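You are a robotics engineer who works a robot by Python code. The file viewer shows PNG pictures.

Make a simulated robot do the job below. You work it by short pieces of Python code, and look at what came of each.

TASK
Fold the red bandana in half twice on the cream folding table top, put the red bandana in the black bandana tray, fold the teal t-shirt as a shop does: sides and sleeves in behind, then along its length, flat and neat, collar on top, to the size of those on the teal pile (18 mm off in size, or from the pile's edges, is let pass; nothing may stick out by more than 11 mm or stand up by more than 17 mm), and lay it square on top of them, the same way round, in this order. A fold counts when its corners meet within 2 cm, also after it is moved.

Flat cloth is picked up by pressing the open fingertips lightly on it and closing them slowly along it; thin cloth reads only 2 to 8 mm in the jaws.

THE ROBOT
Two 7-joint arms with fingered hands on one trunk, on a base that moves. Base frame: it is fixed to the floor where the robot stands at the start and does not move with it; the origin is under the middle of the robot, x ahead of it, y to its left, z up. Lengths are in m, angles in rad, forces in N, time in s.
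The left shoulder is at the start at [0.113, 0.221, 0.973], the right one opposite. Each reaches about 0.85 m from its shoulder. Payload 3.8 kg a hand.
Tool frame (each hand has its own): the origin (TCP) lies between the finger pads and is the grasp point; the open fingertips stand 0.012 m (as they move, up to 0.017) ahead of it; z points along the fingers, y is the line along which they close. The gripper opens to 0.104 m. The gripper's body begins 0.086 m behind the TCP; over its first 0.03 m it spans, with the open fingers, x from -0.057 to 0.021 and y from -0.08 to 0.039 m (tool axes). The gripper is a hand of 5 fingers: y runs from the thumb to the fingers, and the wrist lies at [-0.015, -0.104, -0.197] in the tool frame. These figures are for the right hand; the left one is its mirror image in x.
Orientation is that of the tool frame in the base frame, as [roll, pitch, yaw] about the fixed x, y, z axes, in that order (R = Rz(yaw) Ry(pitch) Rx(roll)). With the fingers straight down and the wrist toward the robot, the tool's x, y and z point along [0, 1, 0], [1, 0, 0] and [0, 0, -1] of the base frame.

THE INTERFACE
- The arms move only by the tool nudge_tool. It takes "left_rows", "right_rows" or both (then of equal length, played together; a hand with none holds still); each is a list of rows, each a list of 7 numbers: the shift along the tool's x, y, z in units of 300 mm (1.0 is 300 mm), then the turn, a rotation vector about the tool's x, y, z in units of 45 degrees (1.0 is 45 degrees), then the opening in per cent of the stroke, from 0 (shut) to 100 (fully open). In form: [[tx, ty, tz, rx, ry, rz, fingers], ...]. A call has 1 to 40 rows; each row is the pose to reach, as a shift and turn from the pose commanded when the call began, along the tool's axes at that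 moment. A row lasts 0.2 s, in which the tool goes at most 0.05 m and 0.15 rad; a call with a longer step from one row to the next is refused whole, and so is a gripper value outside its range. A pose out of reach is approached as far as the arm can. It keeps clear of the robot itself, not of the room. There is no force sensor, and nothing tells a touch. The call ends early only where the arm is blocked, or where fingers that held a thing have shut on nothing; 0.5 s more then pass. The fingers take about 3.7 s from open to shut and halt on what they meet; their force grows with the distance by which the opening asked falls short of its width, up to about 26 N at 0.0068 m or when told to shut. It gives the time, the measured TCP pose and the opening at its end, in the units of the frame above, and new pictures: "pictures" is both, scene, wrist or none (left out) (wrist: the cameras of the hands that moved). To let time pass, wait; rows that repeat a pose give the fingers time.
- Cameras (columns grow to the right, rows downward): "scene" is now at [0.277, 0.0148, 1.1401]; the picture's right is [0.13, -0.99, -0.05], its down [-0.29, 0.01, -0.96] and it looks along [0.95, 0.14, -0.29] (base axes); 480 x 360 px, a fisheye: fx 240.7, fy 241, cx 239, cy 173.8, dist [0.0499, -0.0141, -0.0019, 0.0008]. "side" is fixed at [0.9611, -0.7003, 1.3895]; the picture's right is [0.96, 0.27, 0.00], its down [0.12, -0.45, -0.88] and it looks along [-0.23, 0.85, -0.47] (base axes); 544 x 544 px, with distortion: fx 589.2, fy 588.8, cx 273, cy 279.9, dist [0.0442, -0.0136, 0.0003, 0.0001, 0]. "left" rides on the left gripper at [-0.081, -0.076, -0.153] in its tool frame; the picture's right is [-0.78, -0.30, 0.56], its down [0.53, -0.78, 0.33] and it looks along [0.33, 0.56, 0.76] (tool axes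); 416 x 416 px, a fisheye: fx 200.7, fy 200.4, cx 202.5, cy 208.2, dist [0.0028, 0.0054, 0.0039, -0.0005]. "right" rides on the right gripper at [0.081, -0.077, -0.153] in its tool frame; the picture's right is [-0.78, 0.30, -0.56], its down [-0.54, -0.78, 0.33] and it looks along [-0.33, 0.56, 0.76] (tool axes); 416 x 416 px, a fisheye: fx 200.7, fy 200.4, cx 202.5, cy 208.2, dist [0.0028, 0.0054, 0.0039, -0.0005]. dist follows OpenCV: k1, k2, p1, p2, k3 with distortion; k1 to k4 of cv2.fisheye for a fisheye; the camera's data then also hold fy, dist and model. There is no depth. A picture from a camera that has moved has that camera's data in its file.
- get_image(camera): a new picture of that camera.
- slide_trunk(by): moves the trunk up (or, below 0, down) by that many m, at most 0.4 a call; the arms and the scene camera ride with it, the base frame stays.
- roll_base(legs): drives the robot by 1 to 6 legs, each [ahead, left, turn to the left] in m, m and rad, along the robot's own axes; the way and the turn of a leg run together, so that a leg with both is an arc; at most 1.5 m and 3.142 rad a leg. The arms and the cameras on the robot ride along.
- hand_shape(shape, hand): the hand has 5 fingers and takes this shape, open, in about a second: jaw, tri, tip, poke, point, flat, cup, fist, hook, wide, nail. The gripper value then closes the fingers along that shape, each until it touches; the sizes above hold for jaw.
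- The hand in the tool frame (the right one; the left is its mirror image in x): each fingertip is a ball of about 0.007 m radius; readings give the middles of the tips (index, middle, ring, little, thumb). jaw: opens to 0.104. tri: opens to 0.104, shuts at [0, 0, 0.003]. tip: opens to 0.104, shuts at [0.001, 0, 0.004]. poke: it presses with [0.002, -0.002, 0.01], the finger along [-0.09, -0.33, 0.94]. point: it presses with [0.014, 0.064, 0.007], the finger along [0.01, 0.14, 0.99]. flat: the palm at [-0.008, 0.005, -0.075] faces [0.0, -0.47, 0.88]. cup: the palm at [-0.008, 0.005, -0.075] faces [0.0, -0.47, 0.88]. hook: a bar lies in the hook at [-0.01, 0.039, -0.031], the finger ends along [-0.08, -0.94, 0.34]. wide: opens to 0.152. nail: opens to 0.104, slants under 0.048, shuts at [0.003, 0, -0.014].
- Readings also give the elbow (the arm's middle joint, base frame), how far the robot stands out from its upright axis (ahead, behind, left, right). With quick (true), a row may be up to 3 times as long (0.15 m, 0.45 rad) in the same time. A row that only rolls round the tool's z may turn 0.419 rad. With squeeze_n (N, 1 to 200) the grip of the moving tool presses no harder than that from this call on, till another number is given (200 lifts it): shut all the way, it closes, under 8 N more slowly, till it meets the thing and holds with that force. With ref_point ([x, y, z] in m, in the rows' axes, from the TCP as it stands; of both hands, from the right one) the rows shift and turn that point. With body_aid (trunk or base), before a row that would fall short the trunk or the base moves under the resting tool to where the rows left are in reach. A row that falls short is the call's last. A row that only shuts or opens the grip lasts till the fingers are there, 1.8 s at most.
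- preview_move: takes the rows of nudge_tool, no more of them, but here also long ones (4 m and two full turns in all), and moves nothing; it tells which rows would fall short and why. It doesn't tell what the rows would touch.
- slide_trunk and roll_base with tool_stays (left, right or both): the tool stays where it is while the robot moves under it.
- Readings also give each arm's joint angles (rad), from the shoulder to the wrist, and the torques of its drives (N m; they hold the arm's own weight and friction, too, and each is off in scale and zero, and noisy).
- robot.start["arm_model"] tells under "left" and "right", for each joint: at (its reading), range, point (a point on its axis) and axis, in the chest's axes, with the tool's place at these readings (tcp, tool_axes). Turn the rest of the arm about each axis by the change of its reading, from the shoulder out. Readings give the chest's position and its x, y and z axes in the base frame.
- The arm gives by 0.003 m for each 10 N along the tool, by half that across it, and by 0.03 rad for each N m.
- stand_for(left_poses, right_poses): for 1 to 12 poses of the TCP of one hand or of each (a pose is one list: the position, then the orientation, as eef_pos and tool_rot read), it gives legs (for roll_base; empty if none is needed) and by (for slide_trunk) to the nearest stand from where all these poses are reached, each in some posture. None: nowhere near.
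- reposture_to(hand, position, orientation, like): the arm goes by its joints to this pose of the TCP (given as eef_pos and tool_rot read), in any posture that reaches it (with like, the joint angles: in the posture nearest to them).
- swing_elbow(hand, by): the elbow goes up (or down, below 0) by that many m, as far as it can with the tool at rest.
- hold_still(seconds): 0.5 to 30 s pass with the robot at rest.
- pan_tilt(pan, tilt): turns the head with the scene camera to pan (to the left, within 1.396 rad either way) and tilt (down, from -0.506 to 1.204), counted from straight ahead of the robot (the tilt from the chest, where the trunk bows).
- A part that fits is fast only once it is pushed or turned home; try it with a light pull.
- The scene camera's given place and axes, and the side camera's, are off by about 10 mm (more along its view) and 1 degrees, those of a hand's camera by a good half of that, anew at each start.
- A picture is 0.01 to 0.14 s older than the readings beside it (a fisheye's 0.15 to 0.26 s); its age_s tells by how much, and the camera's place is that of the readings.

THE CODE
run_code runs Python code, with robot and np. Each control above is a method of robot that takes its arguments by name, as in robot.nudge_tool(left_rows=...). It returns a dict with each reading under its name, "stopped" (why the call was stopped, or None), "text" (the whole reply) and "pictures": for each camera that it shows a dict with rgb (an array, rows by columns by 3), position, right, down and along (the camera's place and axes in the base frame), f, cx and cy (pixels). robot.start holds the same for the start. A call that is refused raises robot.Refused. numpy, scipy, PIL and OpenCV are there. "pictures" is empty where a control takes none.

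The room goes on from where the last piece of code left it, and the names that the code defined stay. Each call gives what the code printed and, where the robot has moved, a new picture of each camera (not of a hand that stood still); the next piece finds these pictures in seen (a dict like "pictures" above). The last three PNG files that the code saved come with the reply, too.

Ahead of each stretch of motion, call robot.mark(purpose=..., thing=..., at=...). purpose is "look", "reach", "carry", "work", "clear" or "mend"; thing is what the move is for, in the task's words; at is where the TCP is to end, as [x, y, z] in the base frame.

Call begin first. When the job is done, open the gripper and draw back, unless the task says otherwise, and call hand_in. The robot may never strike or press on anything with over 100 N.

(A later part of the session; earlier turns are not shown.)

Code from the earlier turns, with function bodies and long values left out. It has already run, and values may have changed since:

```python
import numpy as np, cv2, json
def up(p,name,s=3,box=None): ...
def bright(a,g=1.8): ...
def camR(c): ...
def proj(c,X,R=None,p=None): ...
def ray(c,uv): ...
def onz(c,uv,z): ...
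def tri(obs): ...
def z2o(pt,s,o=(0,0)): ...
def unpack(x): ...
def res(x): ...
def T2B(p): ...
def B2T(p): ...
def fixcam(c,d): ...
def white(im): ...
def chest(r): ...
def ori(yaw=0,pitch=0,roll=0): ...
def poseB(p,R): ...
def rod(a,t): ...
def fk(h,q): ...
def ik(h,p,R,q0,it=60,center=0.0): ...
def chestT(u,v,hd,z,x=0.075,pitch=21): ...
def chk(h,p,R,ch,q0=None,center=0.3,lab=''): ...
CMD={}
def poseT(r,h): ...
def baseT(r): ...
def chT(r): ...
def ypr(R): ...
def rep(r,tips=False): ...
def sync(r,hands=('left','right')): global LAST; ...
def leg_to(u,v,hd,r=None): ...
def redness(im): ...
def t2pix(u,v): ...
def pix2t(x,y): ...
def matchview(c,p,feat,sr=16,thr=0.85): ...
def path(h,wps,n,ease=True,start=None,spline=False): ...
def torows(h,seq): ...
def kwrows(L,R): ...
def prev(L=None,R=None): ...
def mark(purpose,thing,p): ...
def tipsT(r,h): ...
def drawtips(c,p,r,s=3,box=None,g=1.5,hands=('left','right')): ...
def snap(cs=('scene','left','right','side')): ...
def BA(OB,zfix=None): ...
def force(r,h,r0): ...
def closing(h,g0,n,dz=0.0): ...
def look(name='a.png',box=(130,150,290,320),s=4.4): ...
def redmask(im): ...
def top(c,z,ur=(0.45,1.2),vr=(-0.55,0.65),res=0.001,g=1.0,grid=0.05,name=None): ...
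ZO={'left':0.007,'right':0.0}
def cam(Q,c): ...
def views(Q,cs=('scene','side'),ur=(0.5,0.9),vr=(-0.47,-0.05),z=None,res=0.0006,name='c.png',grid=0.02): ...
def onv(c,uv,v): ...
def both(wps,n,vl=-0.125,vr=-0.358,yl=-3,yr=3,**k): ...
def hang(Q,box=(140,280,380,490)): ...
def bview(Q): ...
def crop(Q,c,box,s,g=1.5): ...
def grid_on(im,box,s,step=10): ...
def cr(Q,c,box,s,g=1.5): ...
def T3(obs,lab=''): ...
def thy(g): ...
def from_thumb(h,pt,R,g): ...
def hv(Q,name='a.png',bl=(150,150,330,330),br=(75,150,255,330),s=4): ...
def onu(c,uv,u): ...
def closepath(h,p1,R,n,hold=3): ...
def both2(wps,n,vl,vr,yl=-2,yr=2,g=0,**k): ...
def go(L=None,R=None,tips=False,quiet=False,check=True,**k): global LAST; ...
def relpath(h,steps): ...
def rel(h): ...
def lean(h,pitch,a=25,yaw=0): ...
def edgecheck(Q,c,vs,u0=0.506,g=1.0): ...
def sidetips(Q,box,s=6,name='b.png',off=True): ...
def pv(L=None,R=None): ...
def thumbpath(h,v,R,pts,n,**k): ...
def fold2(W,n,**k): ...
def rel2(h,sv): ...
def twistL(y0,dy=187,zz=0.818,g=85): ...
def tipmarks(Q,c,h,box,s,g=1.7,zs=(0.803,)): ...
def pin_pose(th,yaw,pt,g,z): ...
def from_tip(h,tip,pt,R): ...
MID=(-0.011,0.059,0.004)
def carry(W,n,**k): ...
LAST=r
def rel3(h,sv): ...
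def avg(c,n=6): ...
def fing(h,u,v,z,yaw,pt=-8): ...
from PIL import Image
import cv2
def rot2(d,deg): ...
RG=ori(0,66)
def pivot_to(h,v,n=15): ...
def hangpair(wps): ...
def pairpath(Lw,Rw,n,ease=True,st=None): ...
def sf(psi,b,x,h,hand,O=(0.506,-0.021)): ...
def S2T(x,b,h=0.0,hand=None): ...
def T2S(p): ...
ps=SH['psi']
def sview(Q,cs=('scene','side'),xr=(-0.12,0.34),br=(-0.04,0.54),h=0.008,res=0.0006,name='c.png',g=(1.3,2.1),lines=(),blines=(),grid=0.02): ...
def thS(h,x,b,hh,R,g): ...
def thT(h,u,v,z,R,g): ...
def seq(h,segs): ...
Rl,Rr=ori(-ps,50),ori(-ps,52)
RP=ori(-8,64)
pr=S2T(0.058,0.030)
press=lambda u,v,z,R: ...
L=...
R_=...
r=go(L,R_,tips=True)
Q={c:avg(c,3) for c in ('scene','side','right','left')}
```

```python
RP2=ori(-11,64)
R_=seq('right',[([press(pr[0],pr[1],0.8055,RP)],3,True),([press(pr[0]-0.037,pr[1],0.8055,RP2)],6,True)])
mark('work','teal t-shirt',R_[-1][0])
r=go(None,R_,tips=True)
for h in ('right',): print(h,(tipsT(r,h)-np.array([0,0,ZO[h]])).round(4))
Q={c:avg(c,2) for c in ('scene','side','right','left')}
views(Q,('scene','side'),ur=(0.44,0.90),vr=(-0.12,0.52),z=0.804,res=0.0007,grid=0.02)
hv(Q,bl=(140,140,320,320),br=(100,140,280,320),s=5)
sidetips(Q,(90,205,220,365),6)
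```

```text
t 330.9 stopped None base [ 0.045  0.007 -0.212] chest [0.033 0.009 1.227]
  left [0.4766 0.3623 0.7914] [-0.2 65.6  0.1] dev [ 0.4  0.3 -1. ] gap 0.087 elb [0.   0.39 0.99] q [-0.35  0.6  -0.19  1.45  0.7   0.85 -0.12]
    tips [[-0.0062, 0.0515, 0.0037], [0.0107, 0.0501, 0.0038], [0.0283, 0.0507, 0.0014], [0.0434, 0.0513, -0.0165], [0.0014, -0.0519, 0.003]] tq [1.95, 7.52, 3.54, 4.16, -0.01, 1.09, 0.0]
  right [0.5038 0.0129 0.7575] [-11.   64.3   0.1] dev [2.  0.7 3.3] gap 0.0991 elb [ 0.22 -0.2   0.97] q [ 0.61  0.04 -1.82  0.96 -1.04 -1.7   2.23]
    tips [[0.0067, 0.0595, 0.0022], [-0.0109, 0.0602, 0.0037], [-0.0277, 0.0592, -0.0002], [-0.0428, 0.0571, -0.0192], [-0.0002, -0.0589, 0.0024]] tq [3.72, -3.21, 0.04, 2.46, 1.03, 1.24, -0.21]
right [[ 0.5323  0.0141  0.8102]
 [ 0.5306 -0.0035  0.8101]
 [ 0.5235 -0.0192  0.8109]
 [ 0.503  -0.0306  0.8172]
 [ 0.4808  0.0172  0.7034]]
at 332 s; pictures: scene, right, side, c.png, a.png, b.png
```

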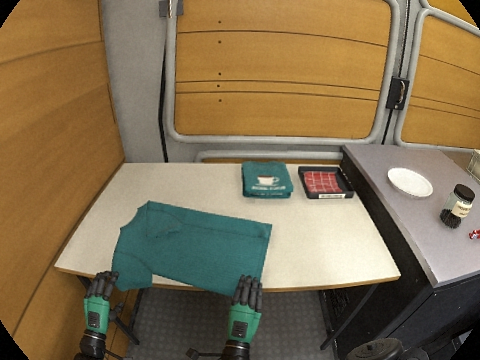

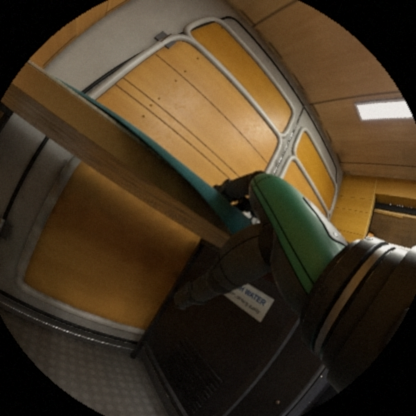

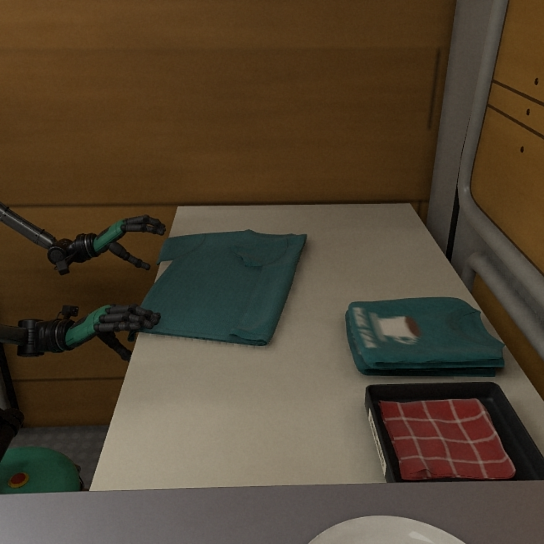

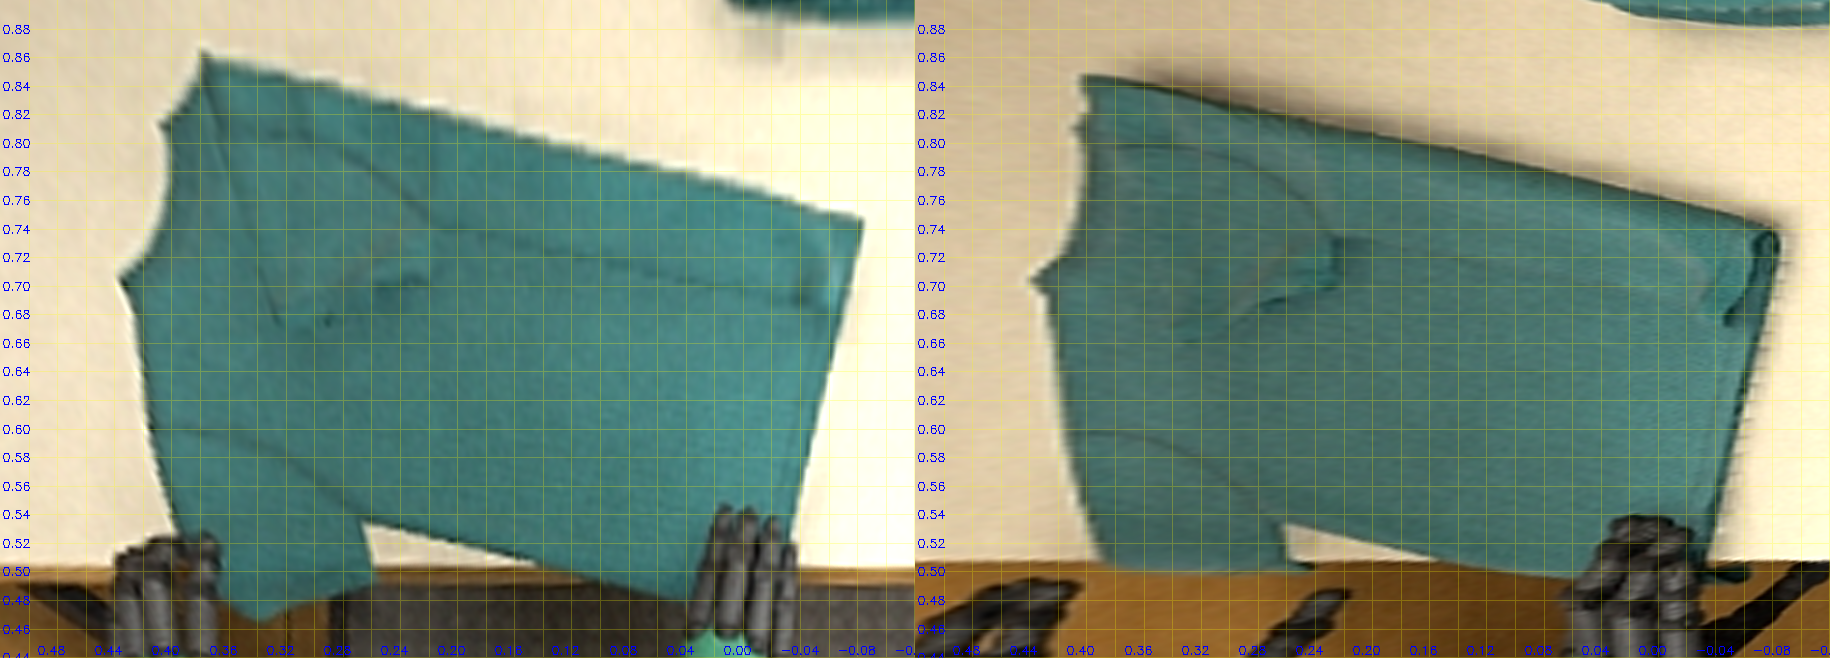

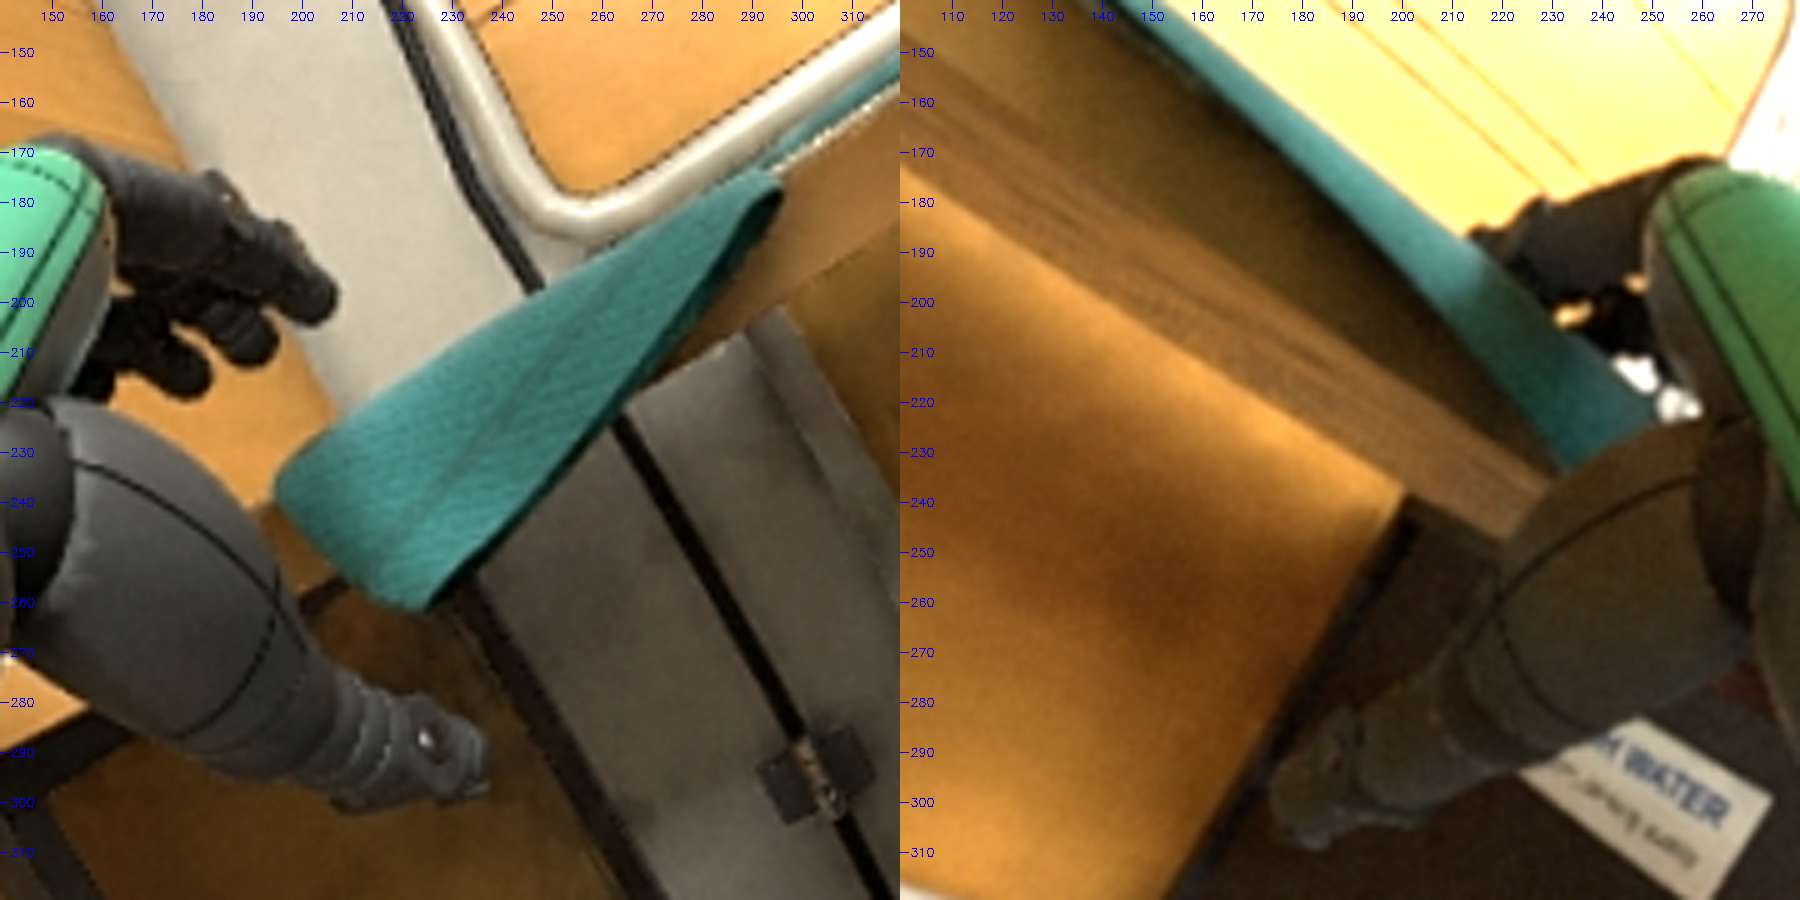

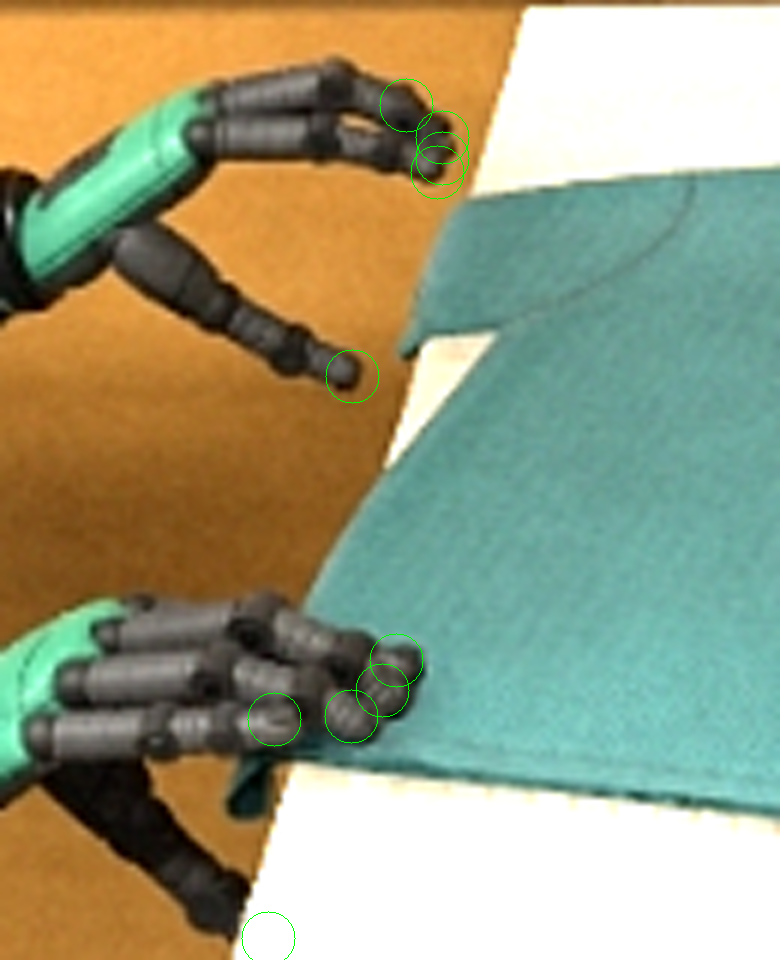

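```python
sc,sd,cl,crr=[cam(Q,c) for c in ('scene','side','left','right')]
print([onu(cl,(224,261),u).round(3) for u in (0.485,0.495)], onv(sd,(130,340.5),-0.023).round(3))
SH=dict(O=np.array([0.468,-0.0215]),psi=13.0); ps=13.0
RGl,RGr=ori(-7,66),ori(-11,66)
vL,vR=0.357,-0.005
L=thumbpath('left',vL,RGl,[(0.476,0.733,84),(0.498,0.735,80),(0.5005,0.750,68),(0.498,0.764,55),(0.490,0.777,44),(0.484,0.786,36)],16,ease=False)
R_=path('right',[thT('right',0.480,0.012,0.722,RGr,96)]+[thT('right',u,vR,z,RGr,g) for u,z,g in [(0.493,0.738,82),(0.4985,0.753,66),(0.4975,0.766,54),(0.492,0.777,44),(0.488,0.787,36)]],16,ease=False)
mark('reach','teal t-shirt',L[-1][0])
r=go(L,R_,tips=True)
for h in ('left','right'): print(h,(tipsT(r,h)-np.array([0,0,ZO[h]])).round(4))
Q=snap()
hv(Q,bl=(140,140,320,320),br=(100,140,280,320),s=5)
sidetips(Q,(90,205,220,365),6)
```

```text
[array([0.485, 0.363, 0.761]), array([0.495, 0.367, 0.76 ])] [ 0.488 -0.023  0.778]
t 335.3 stopped None base [ 0.045  0.007 -0.212] chest [0.034 0.009 1.227]
  left [0.493  0.3558 0.8176] [-7.  65.9  0. ] dev [ 0.9 -0.2 -1. ] gap 0.0376 elb [0.01 0.42 1.  ] q [-0.33  0.71 -0.21  1.5   0.67  0.81 -0.02]
    tips [[-0.0057, 0.0245, 0.0038], [0.0116, 0.0253, 0.0047], [0.0289, 0.0237, 0.0014], [0.0432, 0.0247, -0.0117], [0.0007, -0.0268, 0.0031]] tq [3.0, 7.95, 3.88, 3.93, -0.05, 1.19, 0.06]
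  right [ 0.4972 -0.0067  0.8119] [-11.2  65.9   0.4] dev [ 1.2 -0.1 -0.7] gap 0.037 elb [ 0.23 -0.25  0.98] q [ 0.67  0.22 -1.79  1.32 -1.1  -1.76  2.07]
    tips [[0.0054, 0.023, 0.0035], [-0.0113, 0.0254, 0.0041], [-0.0272, 0.0237, -0.0002], [-0.043, 0.0243, -0.0123], [0.0002, -0.025, 0.0033]] tq [10.78, -3.66, 3.87, 3.68, -0.71, -0.38, 0.02]
left [[0.5057 0.3485 0.8314]
 [0.5089 0.3655 0.8318]
 [0.5074 0.3832 0.8317]
 [0.4977 0.3988 0.8379]
 [0.485  0.3575 0.7849]]
right [[ 0.5105 -0.0038  0.8315]
 [ 0.5089 -0.0205  0.8334]
 [ 0.5014 -0.0352  0.8335]
 [ 0.4878 -0.0487  0.839 ]
 [ 0.4902 -0.005   0.7877]]
at 336 s; pictures: scene, right, left, side, a.png, b.png
```

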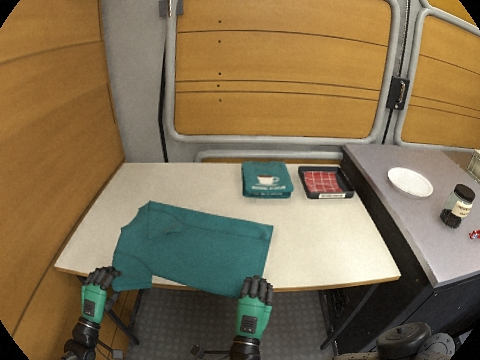

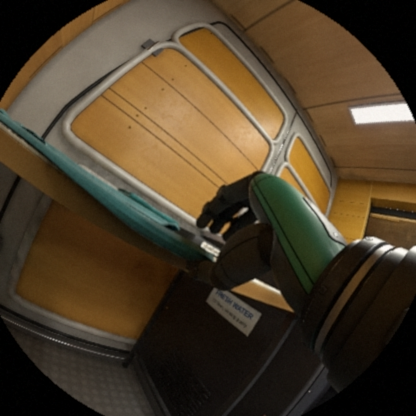

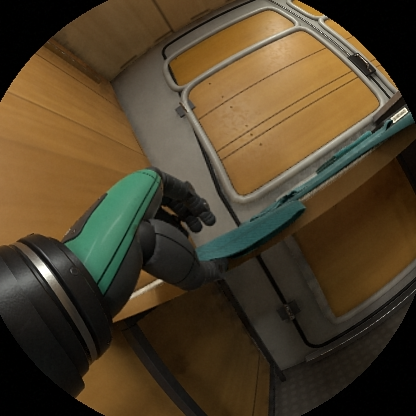

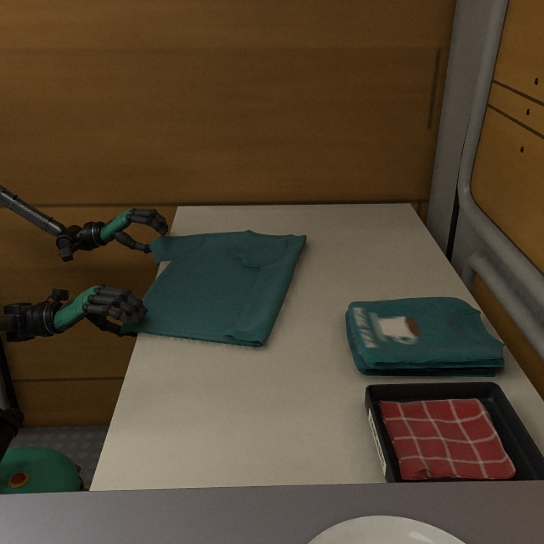

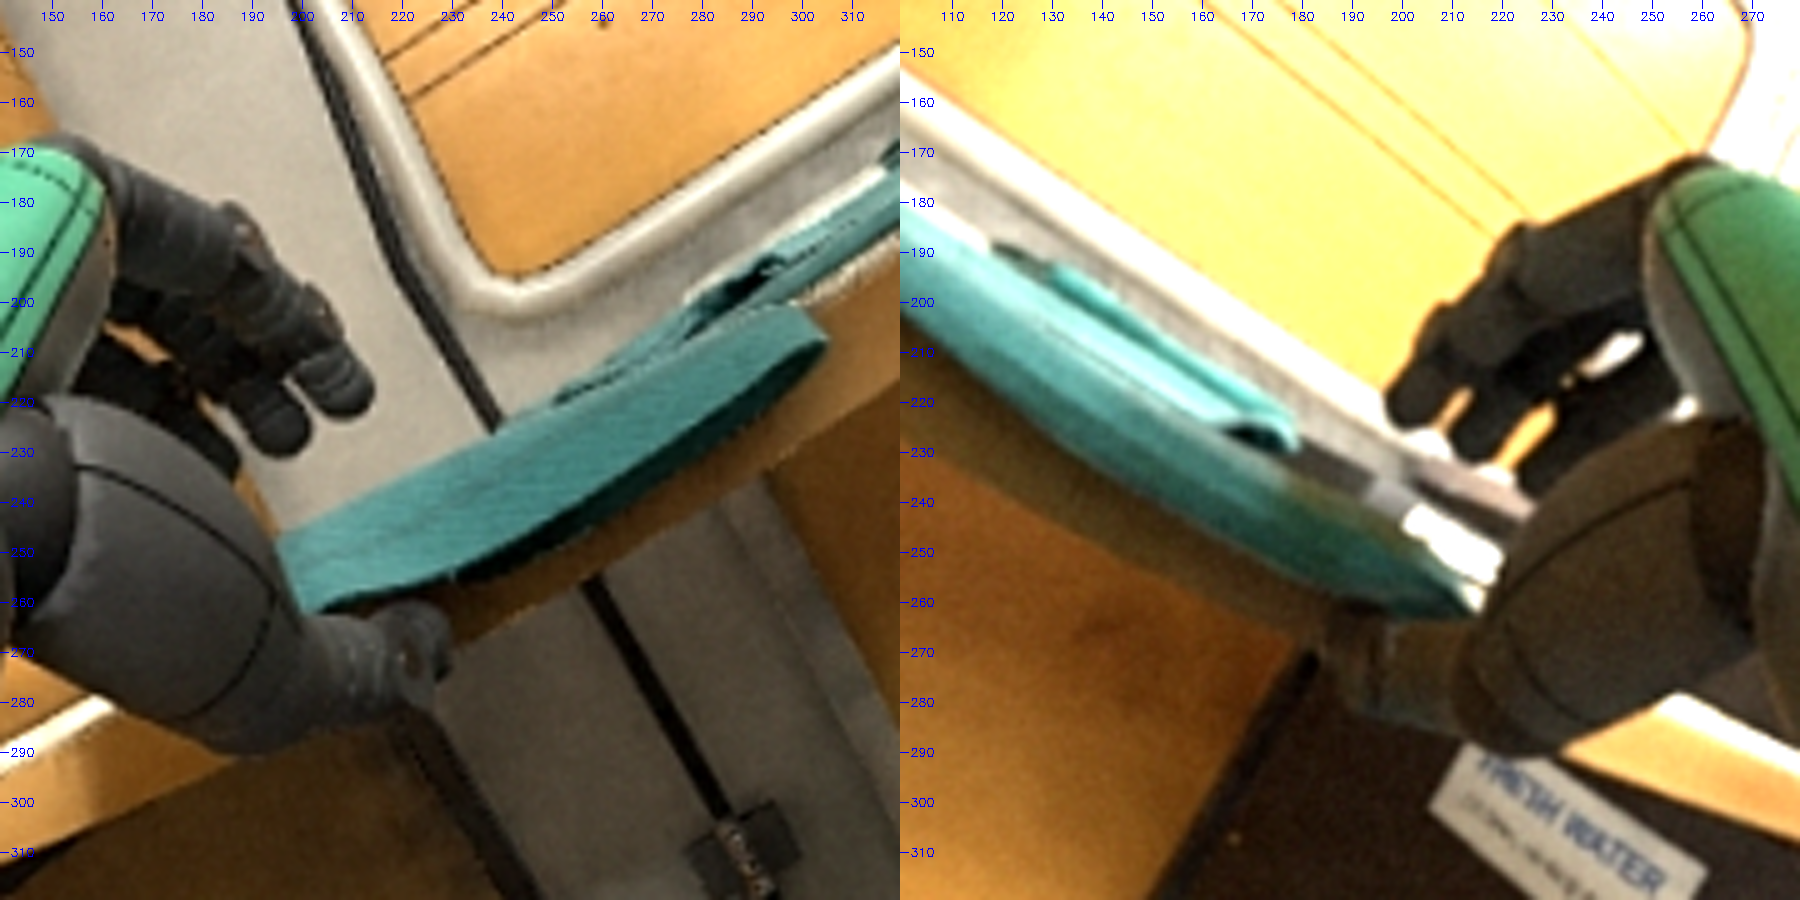

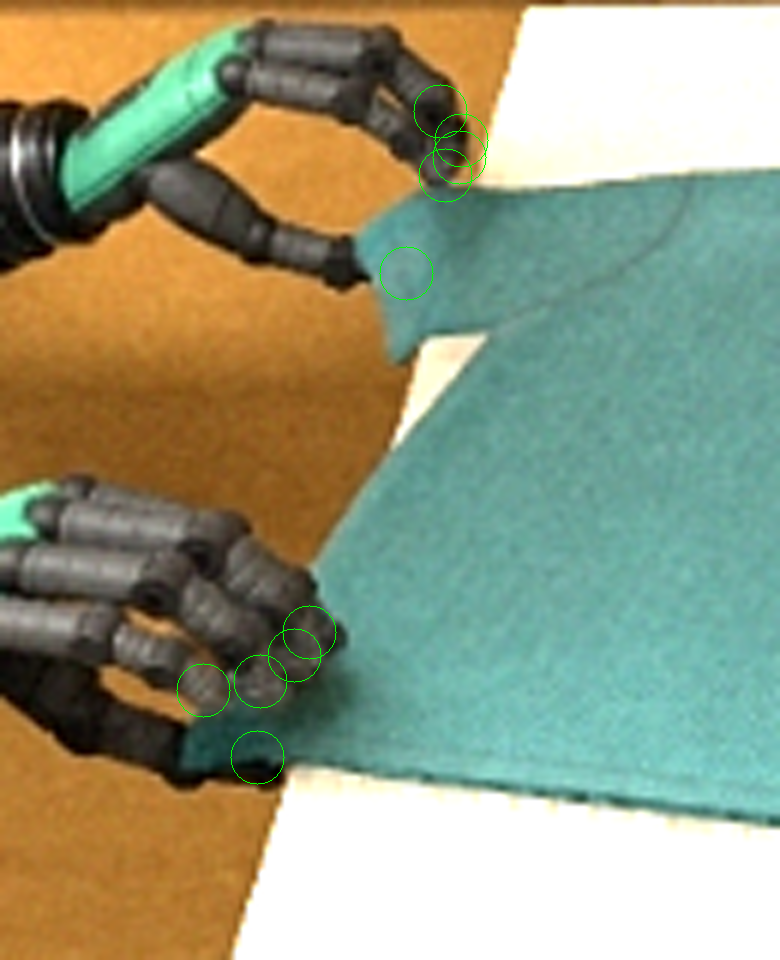

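```python
L=closepath('left',from_thumb('left',(0.483,vL,0.794),RGl,0),RGl,8)
R_=closepath('right',from_thumb('right',(0.486,vR,0.795),RGr,0),RGr,8)
r=go(L,R_,tips=True,squeeze_n=11)
for h in ('left','right'): print(h,(tipsT(r,h)-np.array([0,0,ZO[h]])).round(4))
Q={c:avg(c,3) for c in ('scene','side','right','left')}
hv(Q,bl=(140,140,320,320),br=(100,140,280,320),s=5)
sidetips(Q,(90,205,220,365),6)
sview(Q,lines=(0.279,0.1815,0.087))
```

```text
t 338.1 stopped None base [ 0.045  0.007 -0.212] chest [0.034 0.009 1.227]
  left [0.4848 0.3571 0.8082] [-7.  65.9  0.1] dev [ 1.3  0.1 -1.3] gap 0.0 elb [0.01 0.41 1.  ] q [-0.34  0.7  -0.22  1.47  0.66  0.85 -0.01]
    tips [[-0.0056, 0.006, 0.0054], [0.0107, 0.0049, 0.0056], [0.0279, -0.0001, -0.0001], [0.0429, 0.0022, -0.0116], [0.0008, -0.0074, 0.0058]] tq [2.31, 8.36, 4.06, 4.1, 0.09, 1.04, 0.02]
  right [ 0.4871 -0.0051  0.8032] [-11.3  65.9   0.6] dev [ 0.6 -0.  -0.3] gap 0.0 elb [ 0.22 -0.25  0.98] q [ 0.64  0.21 -1.8   1.29 -1.11 -1.77  2.08]
    tips [[0.0062, 0.0035, 0.0038], [-0.0119, 0.0051, 0.0047], [-0.027, 0.0, 0.0004], [-0.0434, 0.0011, -0.0128], [-0.0012, -0.0111, 0.0038]] tq [10.19, -2.55, 3.44, 3.72, -0.68, -0.44, -0.03]
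left [[0.4914 0.3506 0.8045]
 [0.4931 0.3668 0.8034]
 [0.488  0.3848 0.8012]
 [0.4803 0.4008 0.808 ]
 [0.4871 0.3576 0.7921]]
right [[ 0.4931  0.      0.8049]
 [ 0.4911 -0.018   0.8059]
 [ 0.4824 -0.0317  0.8029]
 [ 0.4679 -0.0457  0.8093]
 [ 0.4858 -0.0061  0.7915]]
at 338 s; pictures: scene, right, left, side, a.png, b.png, c.png
```

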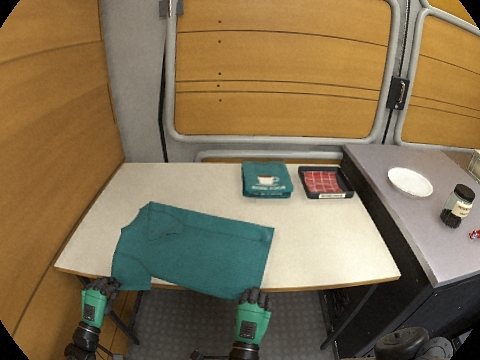

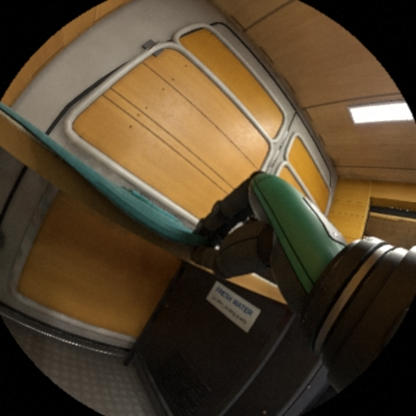

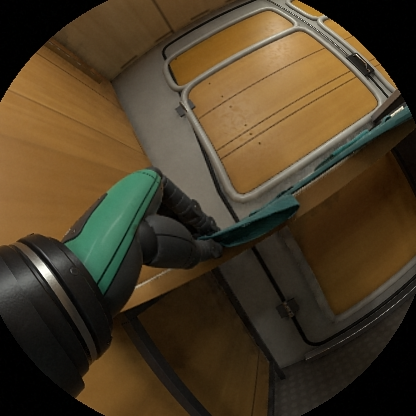

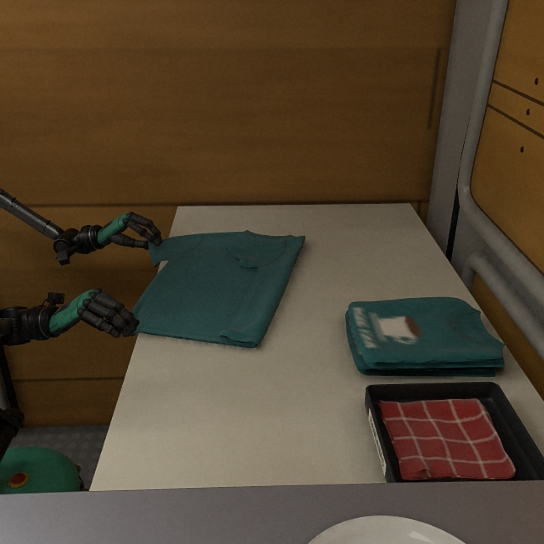

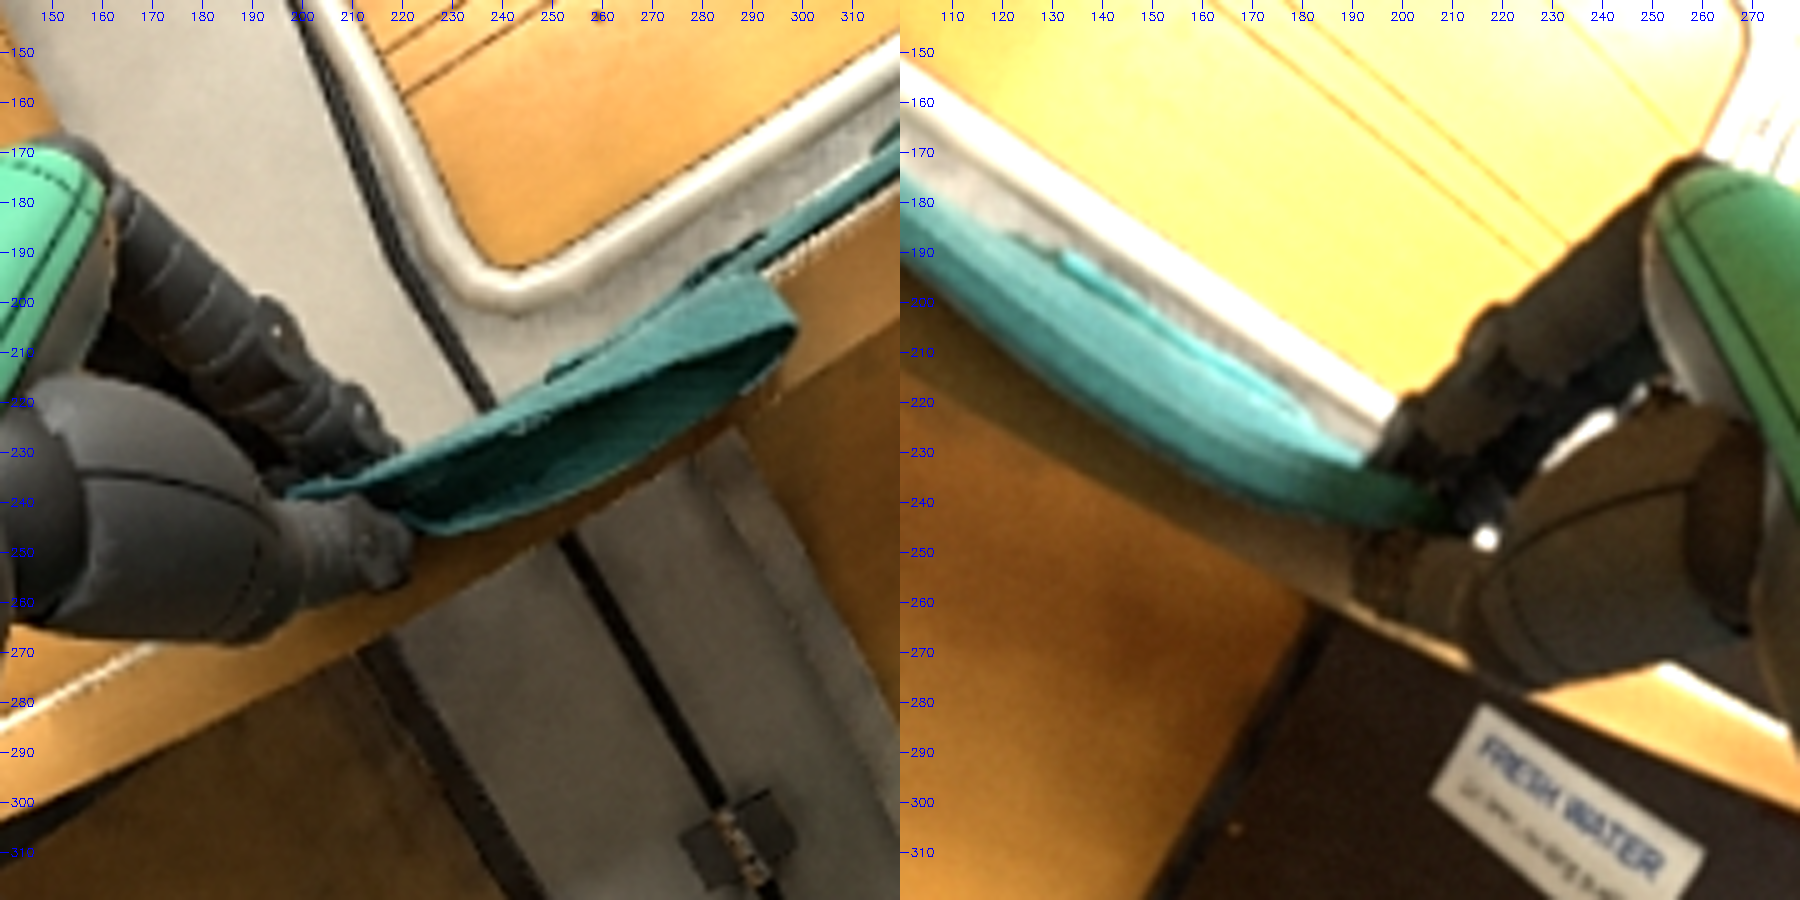

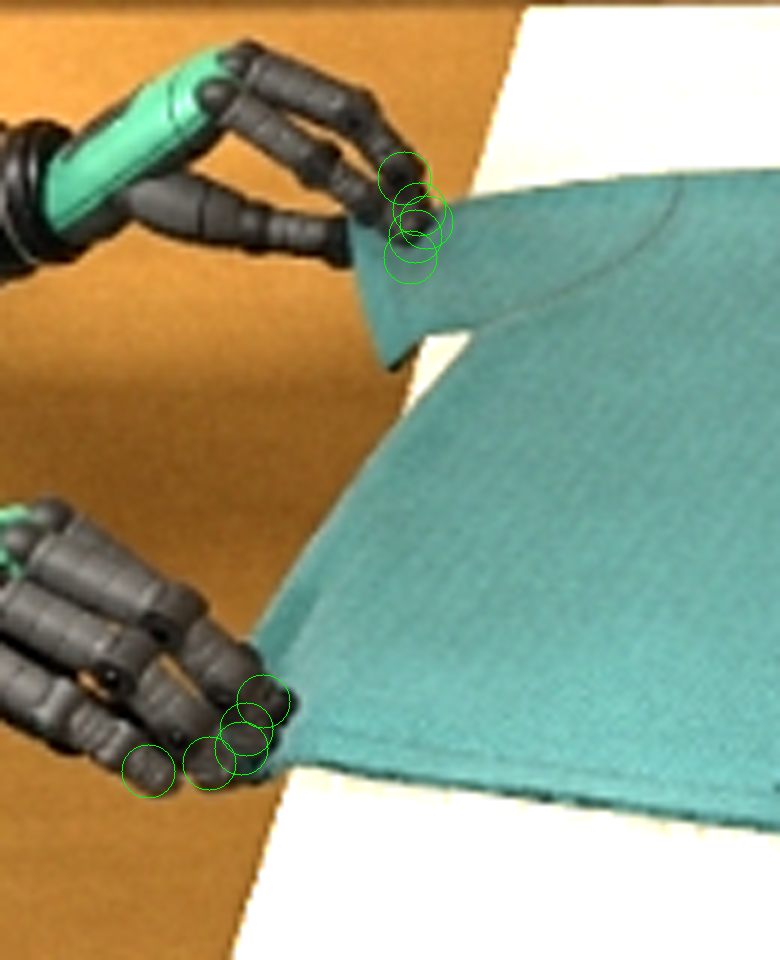

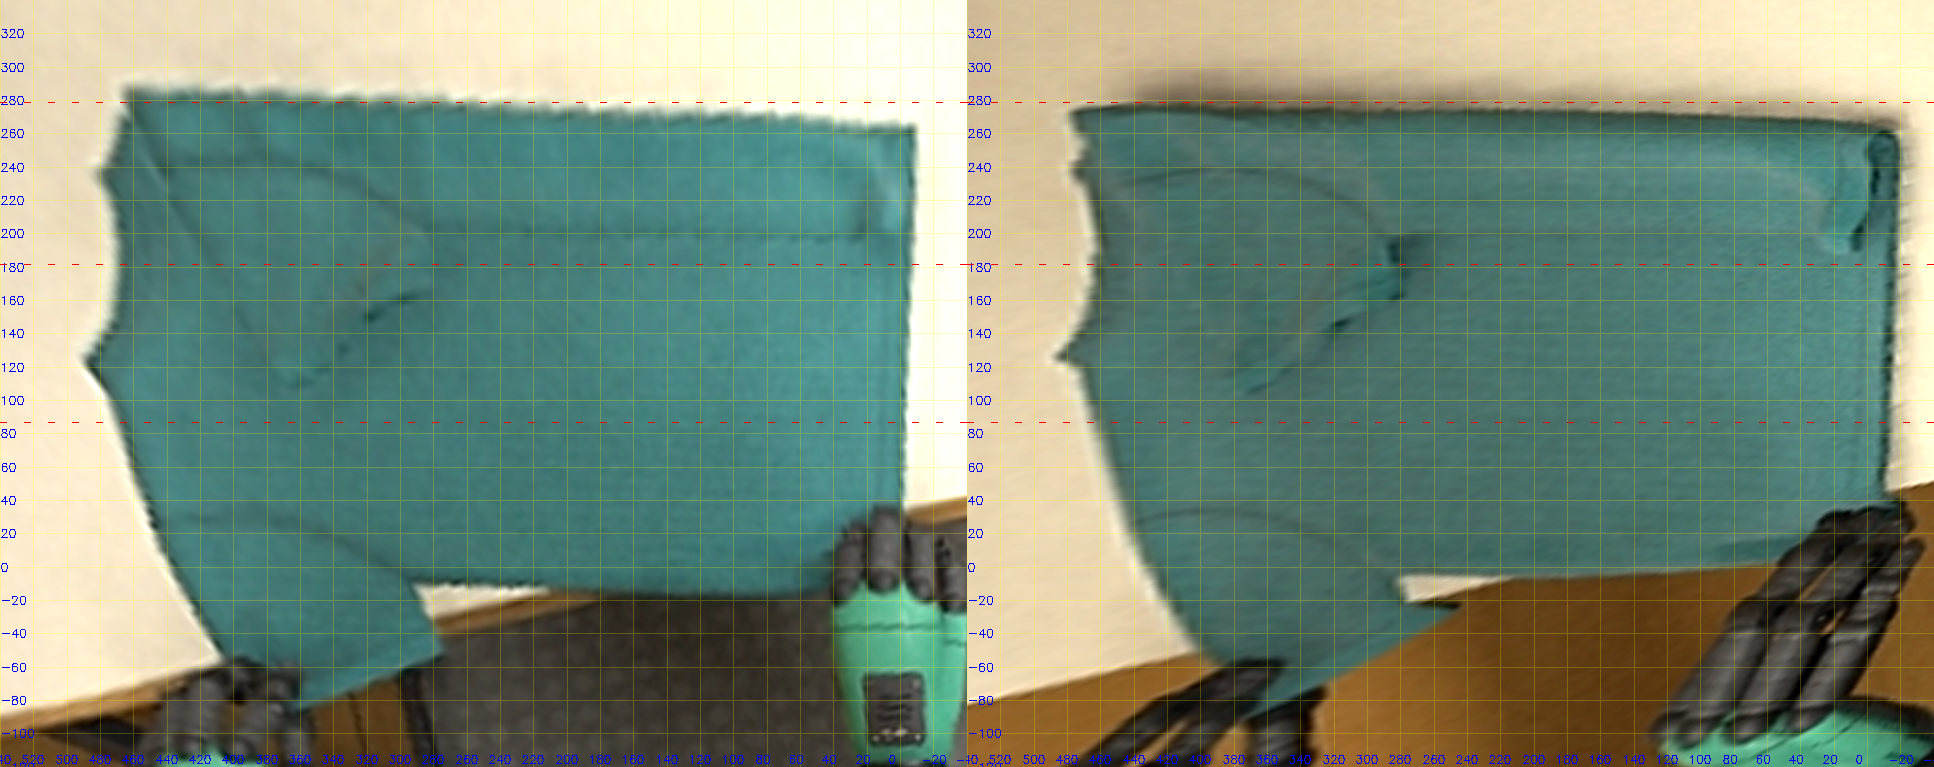

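```python
SH=dict(O=np.array([0.4537,-0.0182]),psi=14.3); ps=14.3
print(T2S(CMD['left'][0]),T2S(CMD['right'][0]))
W=[((0.037,0.028),(-0.040,0.070),50,50,-9,-12),((0.066,0.050),(0.035,0.132),24,22,-12,-14),((0.105,0.050),(0.135,0.132),0,-5,-14,-14)]
Lw=[(S2T(l[0],0.371,l[1],'left'),ori(yl,pl),0) for r_,l,pl,pr_,yl,yr in W]
Rw=[(S2T(r_[0],0.020,r_[1],'right'),ori(yr,pr_),0) for r_,l,pl,pr_,yl,yr in W]
for a,b in zip(Lw,Rw): print(np.round(a[0],3),np.round(b[0],3),np.linalg.norm(np.array(a[0])-b[0]-[0,0,.007]).round(3))
L,R_=pairpath(Lw,Rw,16)
ch=chT(LAST)
q=LAST['left_joint angles']
for i in range(3,16,4): q=chk('left',L[i][0],L[i][1],ch,q)
ql=q
q=LAST['right_joint angles']
for i in range(3,16,4): q=chk('right',R_[i][0],R_[i][1],ch,q)
ch2=chestT(0.19,0.02,0,1.227,x=-0.01,pitch=4)
ql=chk('left',L[-1][0],L[-1][1],ch2,ql); q=chk('right',R_[-1][0],R_[-1][1],ch2,q)
chk('left',S2T(0.228,0.371,0.035,'left'),ori(-14,-25),ch2,ql); chk('right',S2T(0.135,0.02,0.03,'right'),ori(-14,-25),ch2,q)
mark('work','teal t-shirt',S2T(0.228,0.371,0.035,'left'))
r=go(L,R_,tips=True)
Q=snap()
Image.fromarray(np.hstack([cr(Q,'side',(110,140,320,360),4.3,2.0),cr(Q,'scene',(100,170,290,310),5,1.3)[:700].repeat(1,0) if False else cv2.resize(cr(Q,'scene',(100,130,290,320),5,1.3),(946,946))])).save('a.png')
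```

```text
[-0.0638  0.3709  0.0095] [0.0286 0.0208 0.0035]
[0.507 0.351 0.877] [ 0.494 -0.008  0.828] 0.362
[0.579 0.333 0.939] [ 0.523 -0.015  0.85 ] 0.362
[0.676 0.308 0.939] [ 0.56  -0.025  0.85 ] 0.362
 l [0.5  0.35 0.87] err 0.000 q [-0.52  0.8   0.04  1.87  0.87  0.32 -0.14] marg 0.63 j1 elb [-0.01  0.44  1.04]
 l [0.55 0.34 0.93] err 0.000 q [-0.2   0.65  0.21  2.02  0.81 -0.58 -0.12] marg 0.49 j4 elb [0.04 0.41 1.  ]
 l [0.62 0.32 0.94] err 0.000 q [ 0.38  0.76 -0.17  1.73  0.8  -1.01  0.03] marg 0.78 j4 elb [0.17 0.43 1.03]
 l [0.68 0.31 0.94] err 0.000 q [ 0.84  0.67 -0.5   1.33  0.86 -1.18 -0.02] marg 0.83 j6 elb [0.26 0.4  1.07]
 r [ 0.49 -0.01  0.83] err 0.000 q [ 0.39  0.31 -1.35  1.6  -1.18 -1.47  1.76] marg 0.54 j6 elb [ 0.17 -0.28  0.95]
 r [ 0.51 -0.01  0.85] err 0.000 q [ 0.33  0.28 -1.06  1.82 -0.77 -1.39  1.36] marg 0.62 j6 elb [ 0.16 -0.27  0.95]
 r [ 0.54 -0.02  0.85] err 0.000 q [ 0.48  0.23 -0.89  1.77 -0.26 -1.5   1.12] marg 0.51 j6 elb [ 0.21 -0.26  0.97]
 r [ 0.56 -0.02  0.85] err 0.000 q [ 0.7   0.25 -0.9   1.6   0.14 -1.56  1.09] marg 0.45 j6 elb [ 0.26 -0.26  1.  ]
 l [0.68 0.31 0.94] err 0.000 q [ 0.36  1.09 -0.35  2.    0.94 -1.12  0.34] marg 0.51 j4 elb [0.29 0.5  1.09]
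 r [ 0.56 -0.02  0.85] err 0.000 q [ 0.5   0.48 -1.05  2.12  0.07 -1.76  1.32] marg 0.25 j6 elb [ 0.35 -0.31  0.98]
 l [0.77 0.28 0.84] err 0.000 q [ 1.    0.56 -0.87  1.05  0.94 -1.35  0.06] marg 0.65 j6 elb [0.44 0.38 1.08]
 r [ 0.59 -0.03  0.83] err 0.000 q [ 0.84  0.55 -1.18  1.83  0.71 -1.61  1.35] marg 0.40 j6 elb [ 0.41 -0.33  1.04]
t 342.0 stopped None base [ 0.045  0.007 -0.212] chest [0.034 0.009 1.227]
  left [0.6774 0.3078 0.9368] [-13.9  -0.1  -0.1] dev [ 1.2 -0.2 -2.2] gap 0.0 elb [0.26 0.38 1.06] q [ 0.79  0.57 -0.35  1.32  0.75 -1.24 -0.09]
    tips [[-0.0056, 0.006, 0.0054], [0.0107, 0.0049, 0.0056], [0.0279, -0.0001, -0.0001], [0.0429, 0.0022, -0.0116], [0.0008, -0.0074, 0.0058]] tq [11.28, 5.96, 4.83, 4.83, 0.04, 0.78, 0.05]
  right [ 0.5612 -0.0243  0.8495] [-14.   -5.1   0.2] dev [ 0.8  0.4 -0.5] gap 0.0 elb [ 0.29 -0.29  1.04] q [ 0.87  0.35 -1.12  1.6   0.33 -1.51  1.26]
    tips [[0.0067, 0.0033, 0.0042], [-0.0107, 0.004, 0.0047], [-0.027, 0.0, 0.0004], [-0.0434, 0.0011, -0.0128], [-0.0012, -0.0111, 0.0038]] tq [15.2, -0.28, 6.19, 4.24, -0.5, 0.51, 0.05]
at 342 s; pictures: scene, right, left, side, a.png
```

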